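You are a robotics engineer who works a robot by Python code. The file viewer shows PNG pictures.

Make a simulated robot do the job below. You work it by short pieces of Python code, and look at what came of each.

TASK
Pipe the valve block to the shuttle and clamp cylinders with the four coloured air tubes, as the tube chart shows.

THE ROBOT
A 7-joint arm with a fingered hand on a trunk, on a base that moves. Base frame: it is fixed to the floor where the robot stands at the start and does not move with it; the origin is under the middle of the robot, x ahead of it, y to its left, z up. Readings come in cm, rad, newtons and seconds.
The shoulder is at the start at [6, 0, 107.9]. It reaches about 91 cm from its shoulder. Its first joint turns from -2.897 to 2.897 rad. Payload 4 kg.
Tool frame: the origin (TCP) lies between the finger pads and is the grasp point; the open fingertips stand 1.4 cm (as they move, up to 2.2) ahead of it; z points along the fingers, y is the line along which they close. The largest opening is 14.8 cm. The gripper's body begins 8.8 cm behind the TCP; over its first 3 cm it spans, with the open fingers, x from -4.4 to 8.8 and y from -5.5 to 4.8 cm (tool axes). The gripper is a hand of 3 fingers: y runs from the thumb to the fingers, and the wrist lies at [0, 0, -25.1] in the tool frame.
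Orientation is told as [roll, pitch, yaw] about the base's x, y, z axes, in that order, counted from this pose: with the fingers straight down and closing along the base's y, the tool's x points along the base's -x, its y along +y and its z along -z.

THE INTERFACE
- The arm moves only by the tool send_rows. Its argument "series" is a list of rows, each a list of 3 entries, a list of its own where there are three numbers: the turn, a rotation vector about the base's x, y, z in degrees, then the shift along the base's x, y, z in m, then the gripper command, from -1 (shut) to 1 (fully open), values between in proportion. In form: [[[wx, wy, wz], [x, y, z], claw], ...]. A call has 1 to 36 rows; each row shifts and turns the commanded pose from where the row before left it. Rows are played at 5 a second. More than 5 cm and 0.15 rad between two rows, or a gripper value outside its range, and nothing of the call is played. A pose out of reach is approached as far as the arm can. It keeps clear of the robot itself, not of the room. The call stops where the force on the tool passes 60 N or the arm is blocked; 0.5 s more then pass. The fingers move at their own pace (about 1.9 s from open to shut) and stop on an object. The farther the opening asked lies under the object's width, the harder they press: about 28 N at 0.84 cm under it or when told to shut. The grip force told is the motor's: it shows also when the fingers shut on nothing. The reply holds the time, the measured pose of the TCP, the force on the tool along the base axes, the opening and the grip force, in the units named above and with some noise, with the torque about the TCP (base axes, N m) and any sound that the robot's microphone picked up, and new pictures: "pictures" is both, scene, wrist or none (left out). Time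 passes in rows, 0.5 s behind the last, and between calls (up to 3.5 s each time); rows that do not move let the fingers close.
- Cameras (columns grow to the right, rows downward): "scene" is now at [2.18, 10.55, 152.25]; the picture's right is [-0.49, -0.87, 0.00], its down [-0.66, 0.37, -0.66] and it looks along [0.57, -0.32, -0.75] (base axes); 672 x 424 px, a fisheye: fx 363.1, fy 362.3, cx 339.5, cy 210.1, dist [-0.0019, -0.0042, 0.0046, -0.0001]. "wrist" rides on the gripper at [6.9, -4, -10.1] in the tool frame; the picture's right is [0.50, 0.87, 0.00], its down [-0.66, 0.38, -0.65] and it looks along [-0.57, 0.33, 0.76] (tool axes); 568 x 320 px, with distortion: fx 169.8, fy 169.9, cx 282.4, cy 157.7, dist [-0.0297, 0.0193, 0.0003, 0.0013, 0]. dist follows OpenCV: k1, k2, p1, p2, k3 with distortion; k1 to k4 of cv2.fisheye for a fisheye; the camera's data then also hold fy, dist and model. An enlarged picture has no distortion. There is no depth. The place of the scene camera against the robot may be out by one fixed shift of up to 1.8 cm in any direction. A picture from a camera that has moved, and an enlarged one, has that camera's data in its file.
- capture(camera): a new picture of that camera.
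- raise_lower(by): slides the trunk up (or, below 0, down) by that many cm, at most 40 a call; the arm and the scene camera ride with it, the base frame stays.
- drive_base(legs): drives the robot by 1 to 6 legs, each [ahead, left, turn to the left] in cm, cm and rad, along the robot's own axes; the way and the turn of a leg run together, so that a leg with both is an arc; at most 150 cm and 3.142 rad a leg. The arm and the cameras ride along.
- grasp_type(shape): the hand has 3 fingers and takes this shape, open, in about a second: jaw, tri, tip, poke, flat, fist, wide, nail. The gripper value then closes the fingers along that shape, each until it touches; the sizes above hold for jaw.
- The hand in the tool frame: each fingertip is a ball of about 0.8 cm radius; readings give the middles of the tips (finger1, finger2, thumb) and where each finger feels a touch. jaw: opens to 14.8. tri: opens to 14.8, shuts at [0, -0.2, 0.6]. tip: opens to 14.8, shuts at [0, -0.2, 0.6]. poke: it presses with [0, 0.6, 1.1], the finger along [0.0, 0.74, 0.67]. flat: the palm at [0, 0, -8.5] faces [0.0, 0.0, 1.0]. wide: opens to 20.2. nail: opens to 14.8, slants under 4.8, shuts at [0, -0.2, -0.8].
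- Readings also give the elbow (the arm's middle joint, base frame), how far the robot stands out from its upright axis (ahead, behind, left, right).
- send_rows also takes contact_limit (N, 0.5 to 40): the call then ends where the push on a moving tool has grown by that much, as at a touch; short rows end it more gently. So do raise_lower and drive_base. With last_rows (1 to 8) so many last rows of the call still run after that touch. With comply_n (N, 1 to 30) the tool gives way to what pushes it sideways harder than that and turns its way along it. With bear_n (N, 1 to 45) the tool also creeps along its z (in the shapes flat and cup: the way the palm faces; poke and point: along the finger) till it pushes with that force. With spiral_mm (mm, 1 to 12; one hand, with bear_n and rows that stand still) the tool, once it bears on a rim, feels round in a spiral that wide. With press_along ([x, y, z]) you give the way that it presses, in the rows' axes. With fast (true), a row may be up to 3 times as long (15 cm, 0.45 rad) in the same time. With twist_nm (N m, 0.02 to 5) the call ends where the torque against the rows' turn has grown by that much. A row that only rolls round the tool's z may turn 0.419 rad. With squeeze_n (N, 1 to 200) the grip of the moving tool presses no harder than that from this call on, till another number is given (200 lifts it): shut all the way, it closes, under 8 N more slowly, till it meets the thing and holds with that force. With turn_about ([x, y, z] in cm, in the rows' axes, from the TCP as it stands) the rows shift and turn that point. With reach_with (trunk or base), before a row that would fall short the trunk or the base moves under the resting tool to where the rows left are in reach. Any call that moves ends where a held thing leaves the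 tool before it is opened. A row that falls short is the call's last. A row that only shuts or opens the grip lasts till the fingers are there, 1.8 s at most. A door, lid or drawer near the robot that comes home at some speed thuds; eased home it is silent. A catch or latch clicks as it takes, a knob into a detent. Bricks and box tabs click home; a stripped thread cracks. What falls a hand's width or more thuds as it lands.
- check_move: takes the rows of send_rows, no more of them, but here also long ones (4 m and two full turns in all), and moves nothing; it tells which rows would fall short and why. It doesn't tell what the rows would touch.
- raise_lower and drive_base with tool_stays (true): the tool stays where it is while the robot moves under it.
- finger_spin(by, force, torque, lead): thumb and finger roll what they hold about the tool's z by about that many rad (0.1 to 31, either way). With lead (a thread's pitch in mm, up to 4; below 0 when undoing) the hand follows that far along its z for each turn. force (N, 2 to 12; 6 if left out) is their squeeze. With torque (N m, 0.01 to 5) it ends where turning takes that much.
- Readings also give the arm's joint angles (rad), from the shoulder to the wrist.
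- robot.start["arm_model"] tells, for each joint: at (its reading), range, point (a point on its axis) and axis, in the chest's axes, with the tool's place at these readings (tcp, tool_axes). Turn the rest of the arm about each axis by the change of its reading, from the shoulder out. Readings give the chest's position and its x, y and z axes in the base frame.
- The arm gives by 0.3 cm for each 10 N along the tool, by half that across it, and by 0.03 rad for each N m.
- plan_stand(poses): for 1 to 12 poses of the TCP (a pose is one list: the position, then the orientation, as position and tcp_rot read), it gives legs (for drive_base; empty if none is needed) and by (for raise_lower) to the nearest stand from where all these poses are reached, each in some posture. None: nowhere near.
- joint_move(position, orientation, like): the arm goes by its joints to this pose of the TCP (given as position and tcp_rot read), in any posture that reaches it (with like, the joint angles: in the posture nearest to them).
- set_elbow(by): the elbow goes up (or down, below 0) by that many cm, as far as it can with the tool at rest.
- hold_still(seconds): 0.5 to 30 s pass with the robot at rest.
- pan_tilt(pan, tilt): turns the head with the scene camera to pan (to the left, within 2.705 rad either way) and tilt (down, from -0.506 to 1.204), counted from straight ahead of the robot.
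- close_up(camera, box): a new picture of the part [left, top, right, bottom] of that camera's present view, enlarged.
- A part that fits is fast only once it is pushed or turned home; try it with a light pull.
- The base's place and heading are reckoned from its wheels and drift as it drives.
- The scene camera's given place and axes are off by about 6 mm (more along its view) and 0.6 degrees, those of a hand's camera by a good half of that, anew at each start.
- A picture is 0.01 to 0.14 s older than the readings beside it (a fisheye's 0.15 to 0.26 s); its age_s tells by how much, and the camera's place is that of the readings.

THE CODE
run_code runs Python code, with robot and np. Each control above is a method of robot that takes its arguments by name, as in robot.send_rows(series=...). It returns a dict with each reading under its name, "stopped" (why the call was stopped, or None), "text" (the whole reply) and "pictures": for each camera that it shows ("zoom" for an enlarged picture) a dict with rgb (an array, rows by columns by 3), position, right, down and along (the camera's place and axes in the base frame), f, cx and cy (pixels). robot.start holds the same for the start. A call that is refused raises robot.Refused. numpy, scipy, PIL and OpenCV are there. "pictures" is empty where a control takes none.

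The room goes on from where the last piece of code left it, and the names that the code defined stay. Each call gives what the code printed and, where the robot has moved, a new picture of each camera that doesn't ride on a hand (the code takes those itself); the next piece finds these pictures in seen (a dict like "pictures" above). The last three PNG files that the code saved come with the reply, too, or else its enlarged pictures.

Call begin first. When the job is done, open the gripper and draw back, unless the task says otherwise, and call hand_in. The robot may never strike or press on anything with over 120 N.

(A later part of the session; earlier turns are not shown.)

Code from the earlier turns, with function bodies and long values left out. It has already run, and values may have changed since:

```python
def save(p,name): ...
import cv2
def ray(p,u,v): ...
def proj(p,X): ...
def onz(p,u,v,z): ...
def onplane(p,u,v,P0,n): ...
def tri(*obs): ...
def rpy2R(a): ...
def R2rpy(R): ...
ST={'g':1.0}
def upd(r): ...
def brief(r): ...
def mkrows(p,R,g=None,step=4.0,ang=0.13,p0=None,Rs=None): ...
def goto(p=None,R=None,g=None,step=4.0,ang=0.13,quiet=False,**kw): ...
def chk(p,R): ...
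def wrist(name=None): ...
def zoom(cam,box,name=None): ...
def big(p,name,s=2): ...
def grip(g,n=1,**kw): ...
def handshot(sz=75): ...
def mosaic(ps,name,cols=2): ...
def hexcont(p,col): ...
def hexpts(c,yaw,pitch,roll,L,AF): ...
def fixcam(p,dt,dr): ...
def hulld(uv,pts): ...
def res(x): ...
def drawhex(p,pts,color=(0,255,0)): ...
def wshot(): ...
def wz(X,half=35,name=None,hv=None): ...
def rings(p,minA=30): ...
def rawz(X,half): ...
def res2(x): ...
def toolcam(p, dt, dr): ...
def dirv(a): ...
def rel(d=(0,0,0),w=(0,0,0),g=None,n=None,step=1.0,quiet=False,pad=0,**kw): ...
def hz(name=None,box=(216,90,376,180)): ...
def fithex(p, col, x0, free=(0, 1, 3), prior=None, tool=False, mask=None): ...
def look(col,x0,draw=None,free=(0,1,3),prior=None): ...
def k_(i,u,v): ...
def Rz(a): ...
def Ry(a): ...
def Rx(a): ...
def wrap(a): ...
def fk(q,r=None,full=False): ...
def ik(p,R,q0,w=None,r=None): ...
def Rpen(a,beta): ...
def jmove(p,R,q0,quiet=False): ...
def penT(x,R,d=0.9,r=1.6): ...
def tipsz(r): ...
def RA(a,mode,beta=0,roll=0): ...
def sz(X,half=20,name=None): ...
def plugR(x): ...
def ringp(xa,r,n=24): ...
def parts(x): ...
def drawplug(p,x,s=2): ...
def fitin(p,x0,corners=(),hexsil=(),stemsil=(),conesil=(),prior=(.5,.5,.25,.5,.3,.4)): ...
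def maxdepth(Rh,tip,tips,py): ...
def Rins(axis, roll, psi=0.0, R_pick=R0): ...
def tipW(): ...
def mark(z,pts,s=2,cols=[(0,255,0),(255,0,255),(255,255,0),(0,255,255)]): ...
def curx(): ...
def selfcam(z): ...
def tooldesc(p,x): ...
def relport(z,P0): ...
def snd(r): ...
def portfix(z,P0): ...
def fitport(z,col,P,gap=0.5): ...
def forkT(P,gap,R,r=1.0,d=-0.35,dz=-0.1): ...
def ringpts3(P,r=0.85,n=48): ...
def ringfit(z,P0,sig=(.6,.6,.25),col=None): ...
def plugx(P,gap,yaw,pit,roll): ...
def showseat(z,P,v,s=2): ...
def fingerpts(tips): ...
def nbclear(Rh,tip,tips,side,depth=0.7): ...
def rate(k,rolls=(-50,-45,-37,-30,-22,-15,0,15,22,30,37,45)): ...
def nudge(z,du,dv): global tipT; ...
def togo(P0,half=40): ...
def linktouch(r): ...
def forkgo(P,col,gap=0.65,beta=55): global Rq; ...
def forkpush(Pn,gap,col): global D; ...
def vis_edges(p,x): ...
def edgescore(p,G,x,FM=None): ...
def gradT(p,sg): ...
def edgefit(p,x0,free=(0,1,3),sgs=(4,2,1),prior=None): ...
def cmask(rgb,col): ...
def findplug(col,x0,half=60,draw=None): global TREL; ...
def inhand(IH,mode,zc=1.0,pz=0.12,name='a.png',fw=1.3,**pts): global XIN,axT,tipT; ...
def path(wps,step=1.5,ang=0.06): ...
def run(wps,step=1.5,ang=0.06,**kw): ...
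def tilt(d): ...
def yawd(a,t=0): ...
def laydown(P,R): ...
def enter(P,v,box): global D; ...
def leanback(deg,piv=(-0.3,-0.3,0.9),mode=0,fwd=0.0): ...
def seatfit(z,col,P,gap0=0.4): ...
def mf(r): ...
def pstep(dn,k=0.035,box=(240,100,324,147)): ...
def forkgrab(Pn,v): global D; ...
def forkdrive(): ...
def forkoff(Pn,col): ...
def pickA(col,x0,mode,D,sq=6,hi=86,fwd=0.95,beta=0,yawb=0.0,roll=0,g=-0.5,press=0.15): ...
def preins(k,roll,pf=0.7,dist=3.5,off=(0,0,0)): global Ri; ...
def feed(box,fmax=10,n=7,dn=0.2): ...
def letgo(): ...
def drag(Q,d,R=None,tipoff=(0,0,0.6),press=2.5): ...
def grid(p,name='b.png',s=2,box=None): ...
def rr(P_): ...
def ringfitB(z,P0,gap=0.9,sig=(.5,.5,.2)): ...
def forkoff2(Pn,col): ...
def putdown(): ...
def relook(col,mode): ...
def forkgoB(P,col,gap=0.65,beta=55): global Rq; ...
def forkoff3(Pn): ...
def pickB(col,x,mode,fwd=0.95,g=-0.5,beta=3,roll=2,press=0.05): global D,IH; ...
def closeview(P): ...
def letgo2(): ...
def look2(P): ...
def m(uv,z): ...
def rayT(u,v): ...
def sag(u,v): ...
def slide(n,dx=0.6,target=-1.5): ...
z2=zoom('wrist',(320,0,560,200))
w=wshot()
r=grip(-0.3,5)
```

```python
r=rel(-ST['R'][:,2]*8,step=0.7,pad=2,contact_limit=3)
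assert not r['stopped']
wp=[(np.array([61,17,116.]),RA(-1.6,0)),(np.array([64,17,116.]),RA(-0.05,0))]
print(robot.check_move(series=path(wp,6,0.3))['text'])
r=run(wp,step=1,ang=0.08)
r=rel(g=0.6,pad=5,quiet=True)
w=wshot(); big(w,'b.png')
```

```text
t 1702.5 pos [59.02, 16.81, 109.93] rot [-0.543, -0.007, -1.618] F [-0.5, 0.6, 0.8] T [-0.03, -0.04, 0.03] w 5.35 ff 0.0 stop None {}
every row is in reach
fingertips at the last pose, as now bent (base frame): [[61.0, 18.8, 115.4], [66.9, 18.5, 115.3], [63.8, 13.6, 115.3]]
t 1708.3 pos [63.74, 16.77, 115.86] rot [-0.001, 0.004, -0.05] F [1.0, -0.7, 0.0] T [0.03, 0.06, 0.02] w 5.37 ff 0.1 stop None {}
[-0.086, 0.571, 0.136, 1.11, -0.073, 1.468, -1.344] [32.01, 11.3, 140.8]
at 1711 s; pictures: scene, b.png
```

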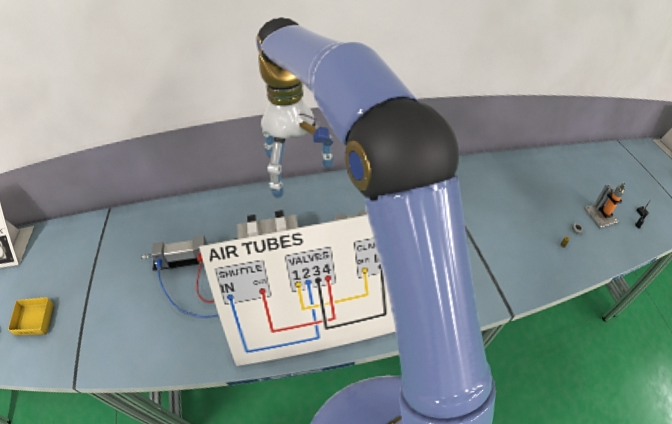

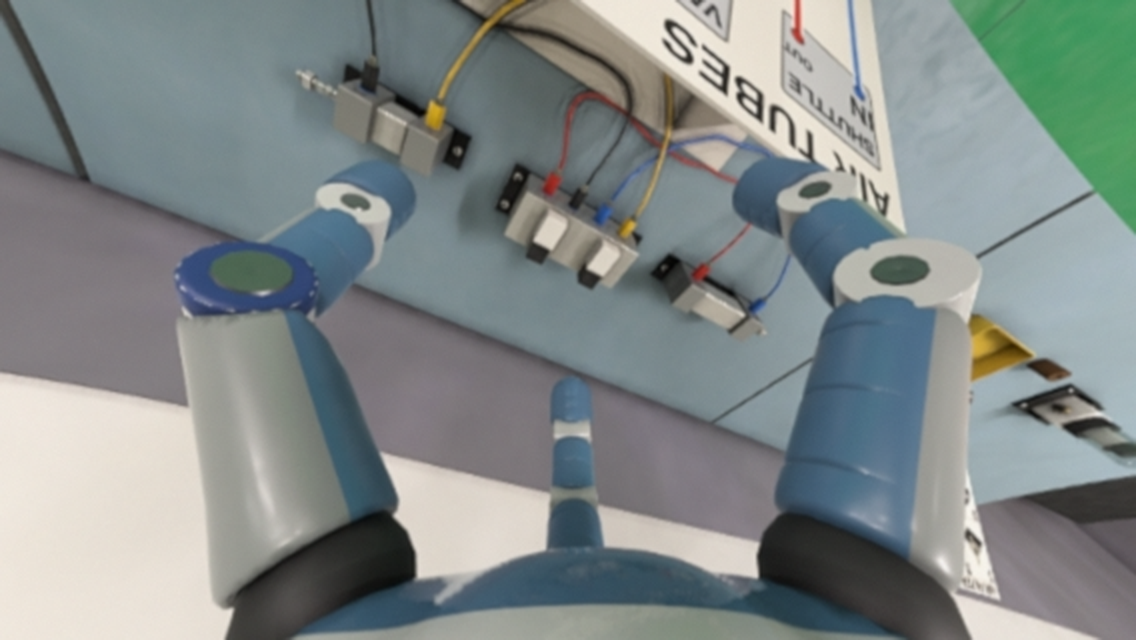

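```python
za=wz(np.array([71,1,84.2]),48); zb=wz(np.array([72,24.5,84.2]),48)
r=run([(np.array([64,38,114.]),RA(-0.05,0))],step=1.5,ang=0.08); rel(pad=2,quiet=True)
zc=wz(np.array([73.5,50,84.2]),48); zd=wz(np.array([72,24.5,84.2]),48)
w=wshot(); big(w,'b.png')
mosaic([cv2.resize(z_['rgb'],(568,320)) for z_ in (za,zb,zc,zd)],'a.png')
```

```text
t 1714.2 pos [64.14, 38.27, 114.15] rot [-0.002, 0.004, -0.05] F [-0.9, 0.3, 0.9] T [0.0, -0.02, 0.01] w 11.6 ff 0.0 stop None {}
[-0.475, 0.918, 0.164, 0.552, -0.131, 1.682, -0.991] [36.4, 22.57, 132.17]
at 1715 s; pictures: scene, b.png, a.png
```

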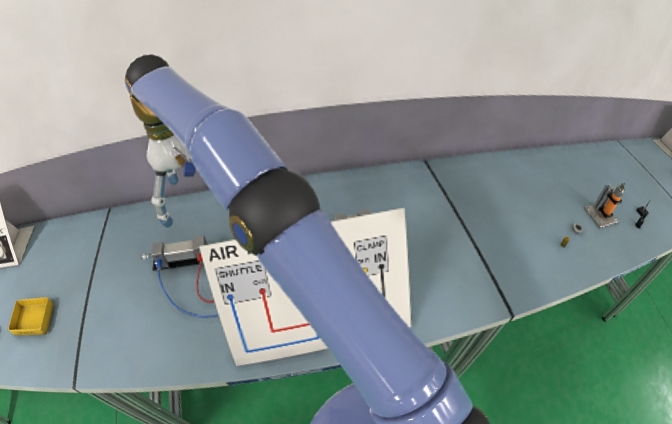

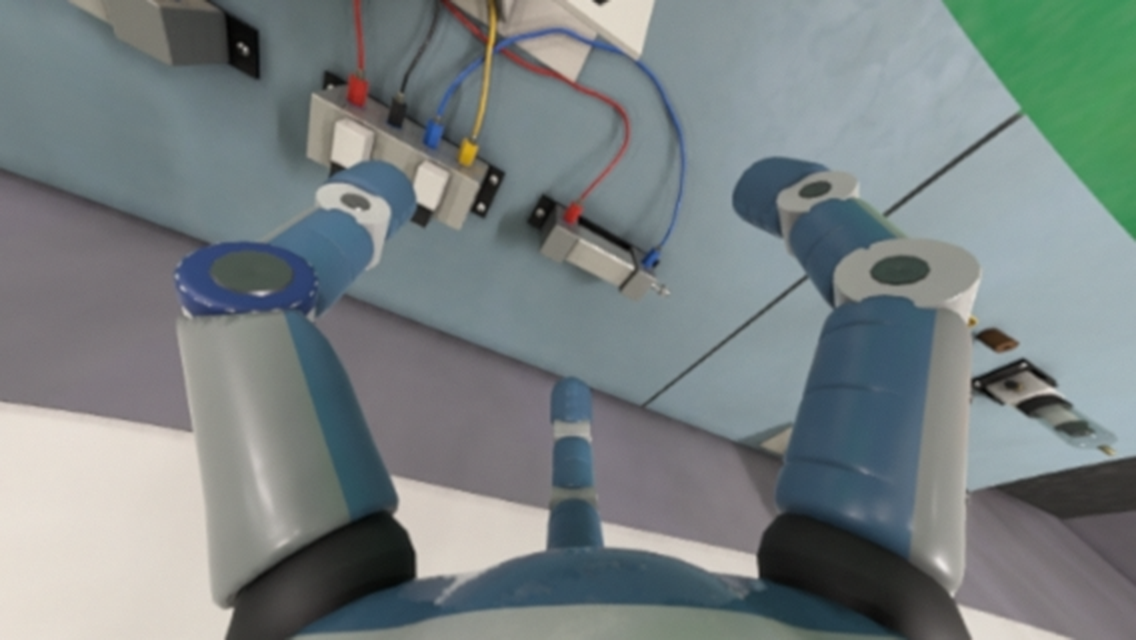

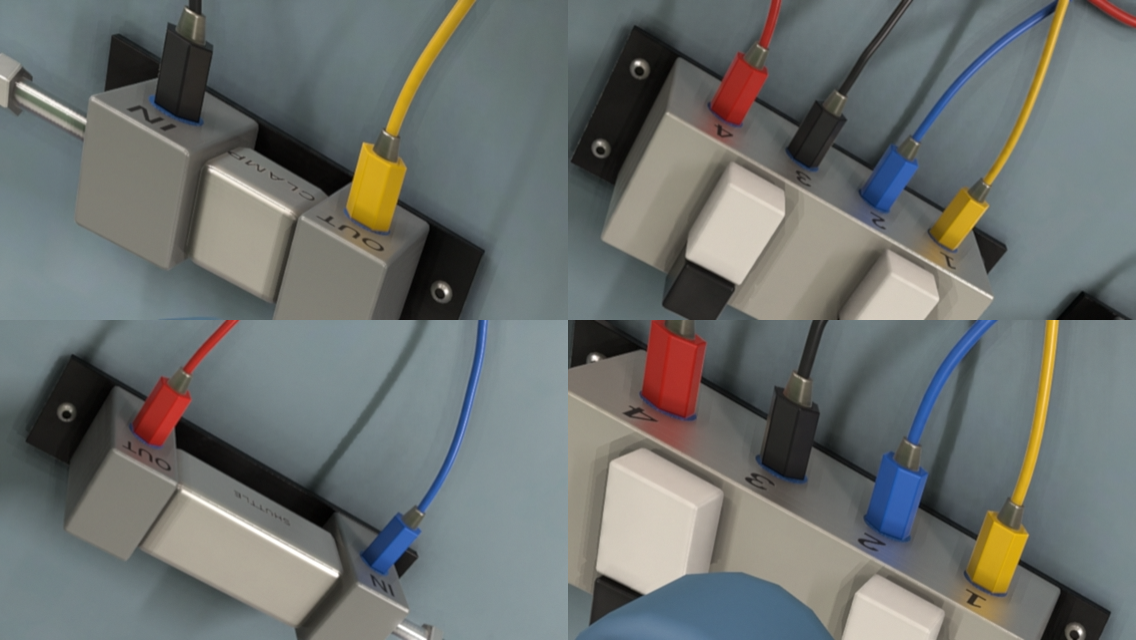

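```python
r=run([(np.array([56,30,122.]),RA(-0.05,0)),(np.array([42,-20,122.]),RA(-0.05,0))],step=2.5,ang=0.08)
r=rel(g=1.0,pad=5,quiet=True)
r=upd(robot.drive_base(legs=[[-4.5,-9.5,0.0]])); print(r['robot x, y, heading'],r['position'],r['stopped'])
s1=robot.capture(camera='scene')['pictures']['scene']
r=upd(robot.hold_still(seconds=20))
s2=robot.capture(camera='scene')['pictures']['scene']
s0=robot.start['pictures']['scene']
print(s0['position'],s0['along'],s2['position'],s2['along'])
big(s0,'a.png'); big(s2,'b.png')
```

```text
t 1720.8 pos [41.87, -19.84, 122.01] rot [0.007, -0.006, -0.049] F [0.2, 0.3, -0.4] T [-0.02, -0.02, 0.04] w 11.6 ff 0.0 stop None {}
[0.452, 0.216, -0.342, 1.461, 0.082, 1.478, -2.347] [19.46, 3.83, 146.45]
[-0.1, 0.12, -0.031] [37.05, -29.68, 122.01] None
[  2.18  10.55 152.25] [ 0.574 -0.319 -0.754] [  3.84  12.8  159.26] [ 0.671 -0.195 -0.715]
at 1744 s; pictures: scene, a.png, b.png
```

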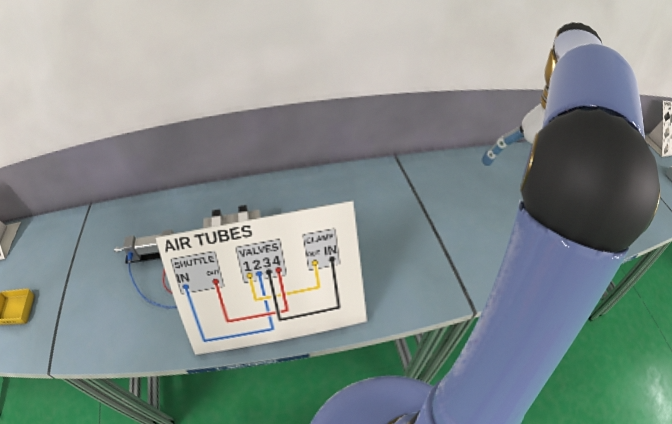

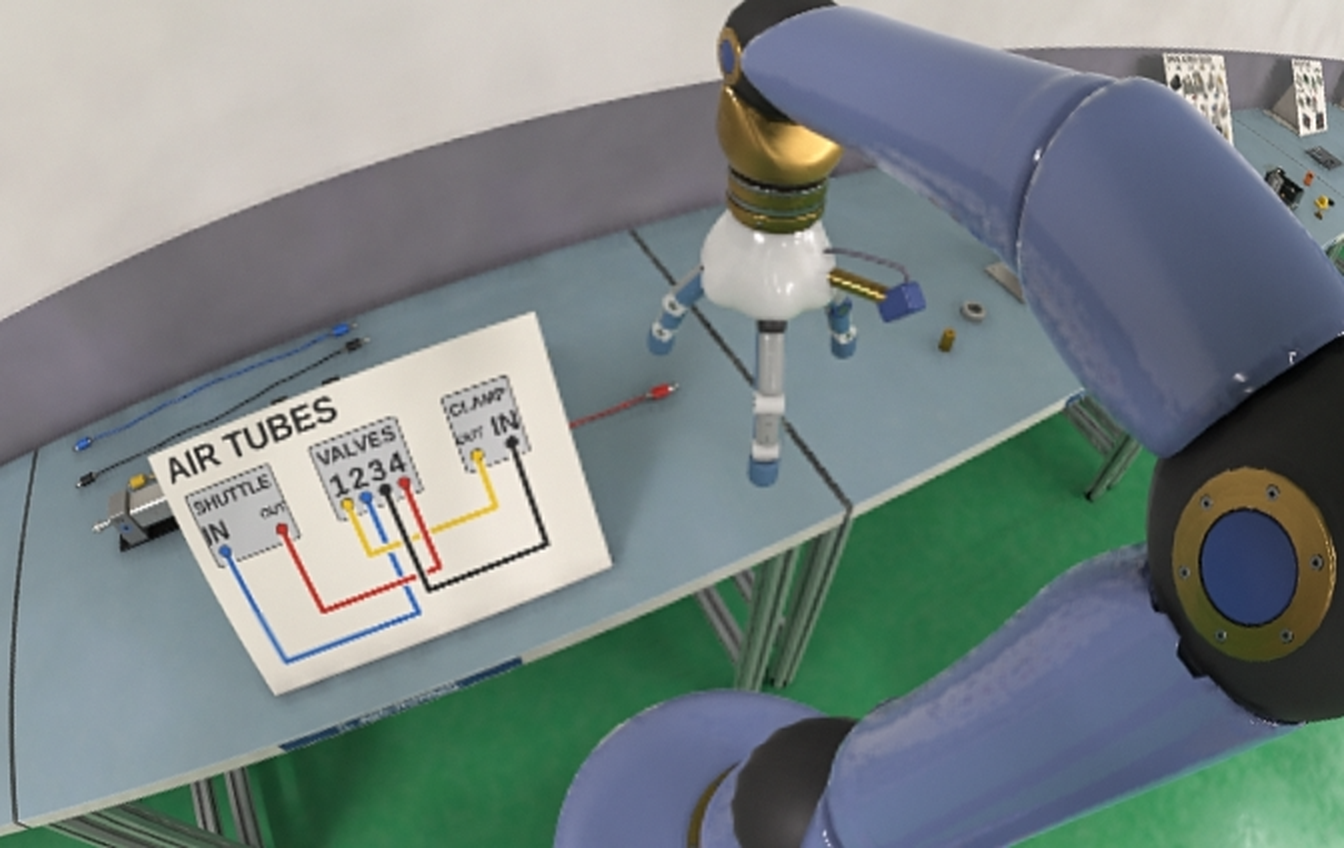

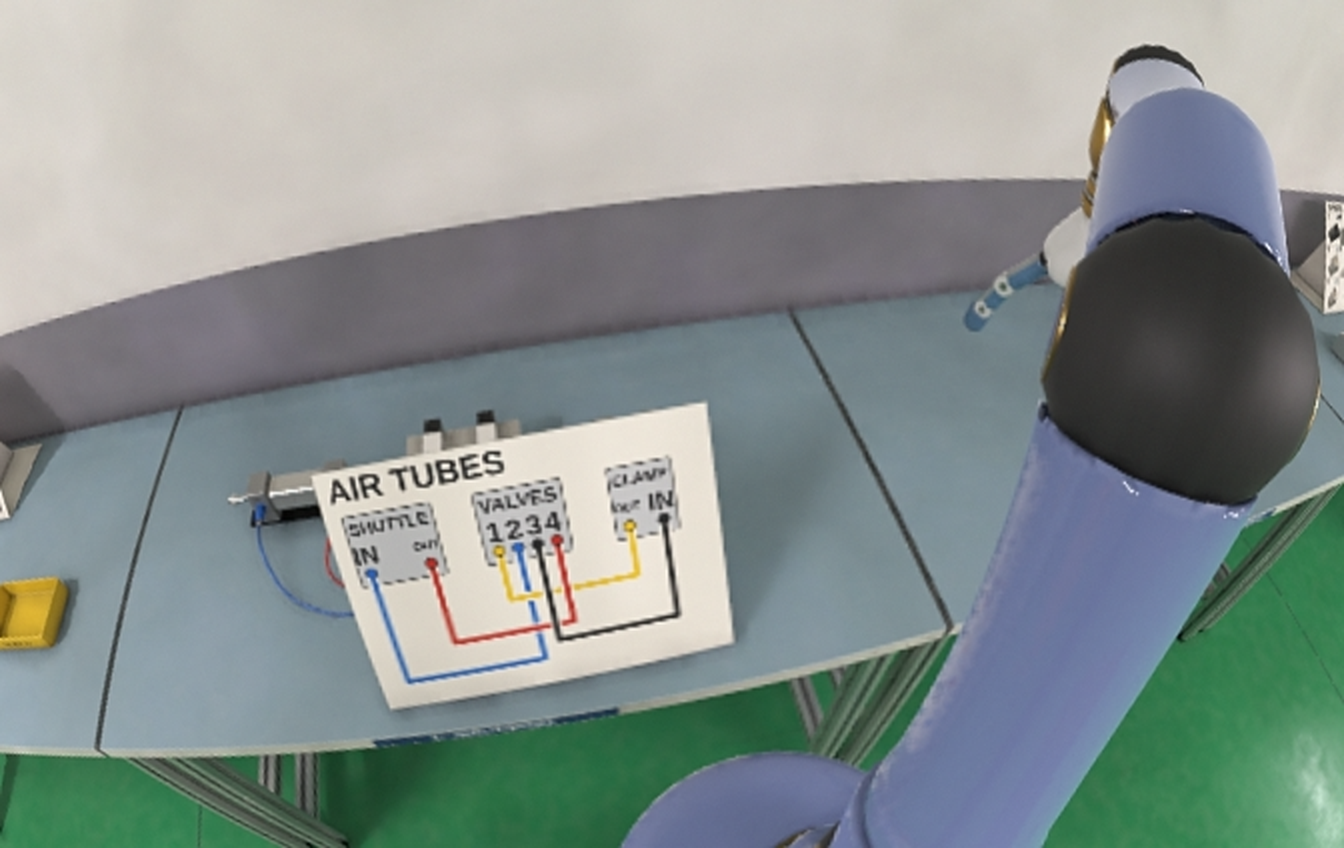

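```python
def mm(s,uv,z): return onz(s,uv[0]/2,uv[1]/2,z)[:2]
A={'TL':((148,457),106.6),'TR':((535,311),106.6),'BL':((276,694),80.1),'BR':((613,566),80.1),'seamL':((17,823),80.05),'seamR':((849,506),80.05),'seamRw':((630,229),80.05),'labL':((279,745),80.05),'labR':((521,657),80.05)}
B={'TL':((312,476),106.6),'TR':((706,402),106.6),'BL':((392,709),80.1),'BR':((735,641),80.1),'seamL':((99,750),80.05),'seamR':((949,626),80.05),'seamRw':((789,309),80.05),'labL':((373,741),80.05),'labR':((618,708),80.05)}
for k in A: print(k,mm(s0,*A[k]),mm(s2,*B[k]),mm(s2,*B[k])-mm(s0,*A[k]))
g1=cv2.cvtColor(s1['rgb'],cv2.COLOR_RGB2GRAY).astype(np.float32); g2=cv2.cvtColor(s2['rgb'],cv2.COLOR_RGB2GRAY).astype(np.float32)
print('stand shift px',cv2.phaseCorrelate(g1[225:345,190:350],g2[225:345,190:350]),'bench',cv2.phaseCorrelate(g1[270:410,0:140],g2[270:410,0:140]))
print(ST['r']['grip_width'],ST['r']['position'],ST['r']['force'])
```

```text
TL [57.87  38.708] [56.073 36.917] [-1.797 -1.791]
TR [56.263 -3.324] [55.016 -5.01 ] [-1.247 -1.686]
BL [43.36  39.461] [41.427 37.424] [-1.933 -2.036]
BR [41.478 -2.716] [40.42  -4.869] [-1.058 -2.153]
seamL [39.125 83.32 ] [40.579 82.689] [ 1.455 -0.631]
seamR [ 34.87  -31.372] [ 33.495 -31.476] [-1.375 -0.104]
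seamRw [100.61  -34.261] [ 99.899 -36.08 ] [-0.711 -1.819]
labL [37.276 40.714] [37.667 40.242] [ 0.392 -0.472]
labR [35.913 11.134] [35.782 10.783] [-0.131 -0.351]
stand shift px ((-0.22942590088392478, 0.08805169630704057), 0.9955628498395284) bench ((0.0444774823796763, 0.06679415749583484), 0.9760810677192093)
14.73 [37.13, -29.62, 121.99] [-1.1, 0.0, -0.5]
at 1744 s; pictures: none, as the robot has not moved
```

```python
r=upd(robot.hold_still(seconds=30))
s3=robot.capture(camera='scene')['pictures']['scene']
g3=cv2.cvtColor(s3['rgb'],cv2.COLOR_RGB2GRAY).astype(np.float32)
print('stand shift px',cv2.phaseCorrelate(g2[225:345,190:350],g3[225:345,190:350]),'bench',cv2.phaseCorrelate(g2[270:410,0:140],g3[270:410,0:140]))
print(r['grip_width'],r['position'],r['mean force'],snd(r))
z=zoom('scene',(100,170,400,380),'a.png')
```

```text
stand shift px ((-0.00885972101272614, -0.01166686358656932), 1.0003797070185343) bench ((-0.013021302545354274, -0.01633151751335049), 0.9988284914489881)
14.73 [37.13, -29.62, 121.99] [0.01, 0.02, -0.04] []
at 1774 s; pictures: scene, a.png
```

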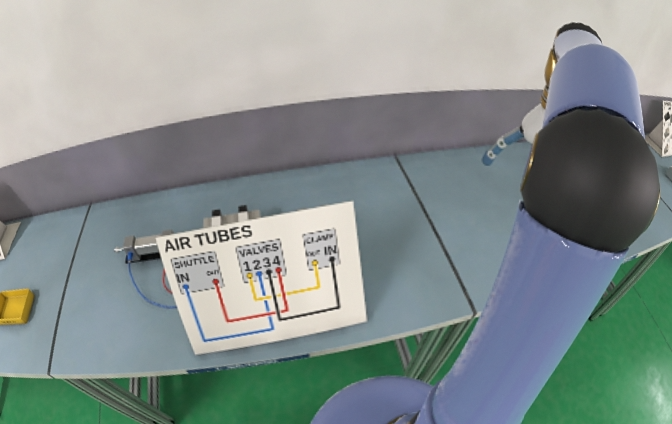

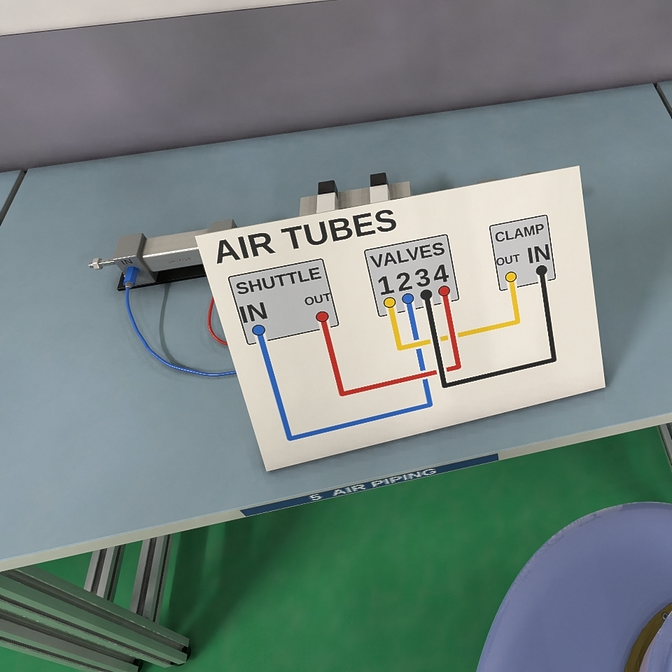

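Request:
hand_in()

```text
Handed in.
```

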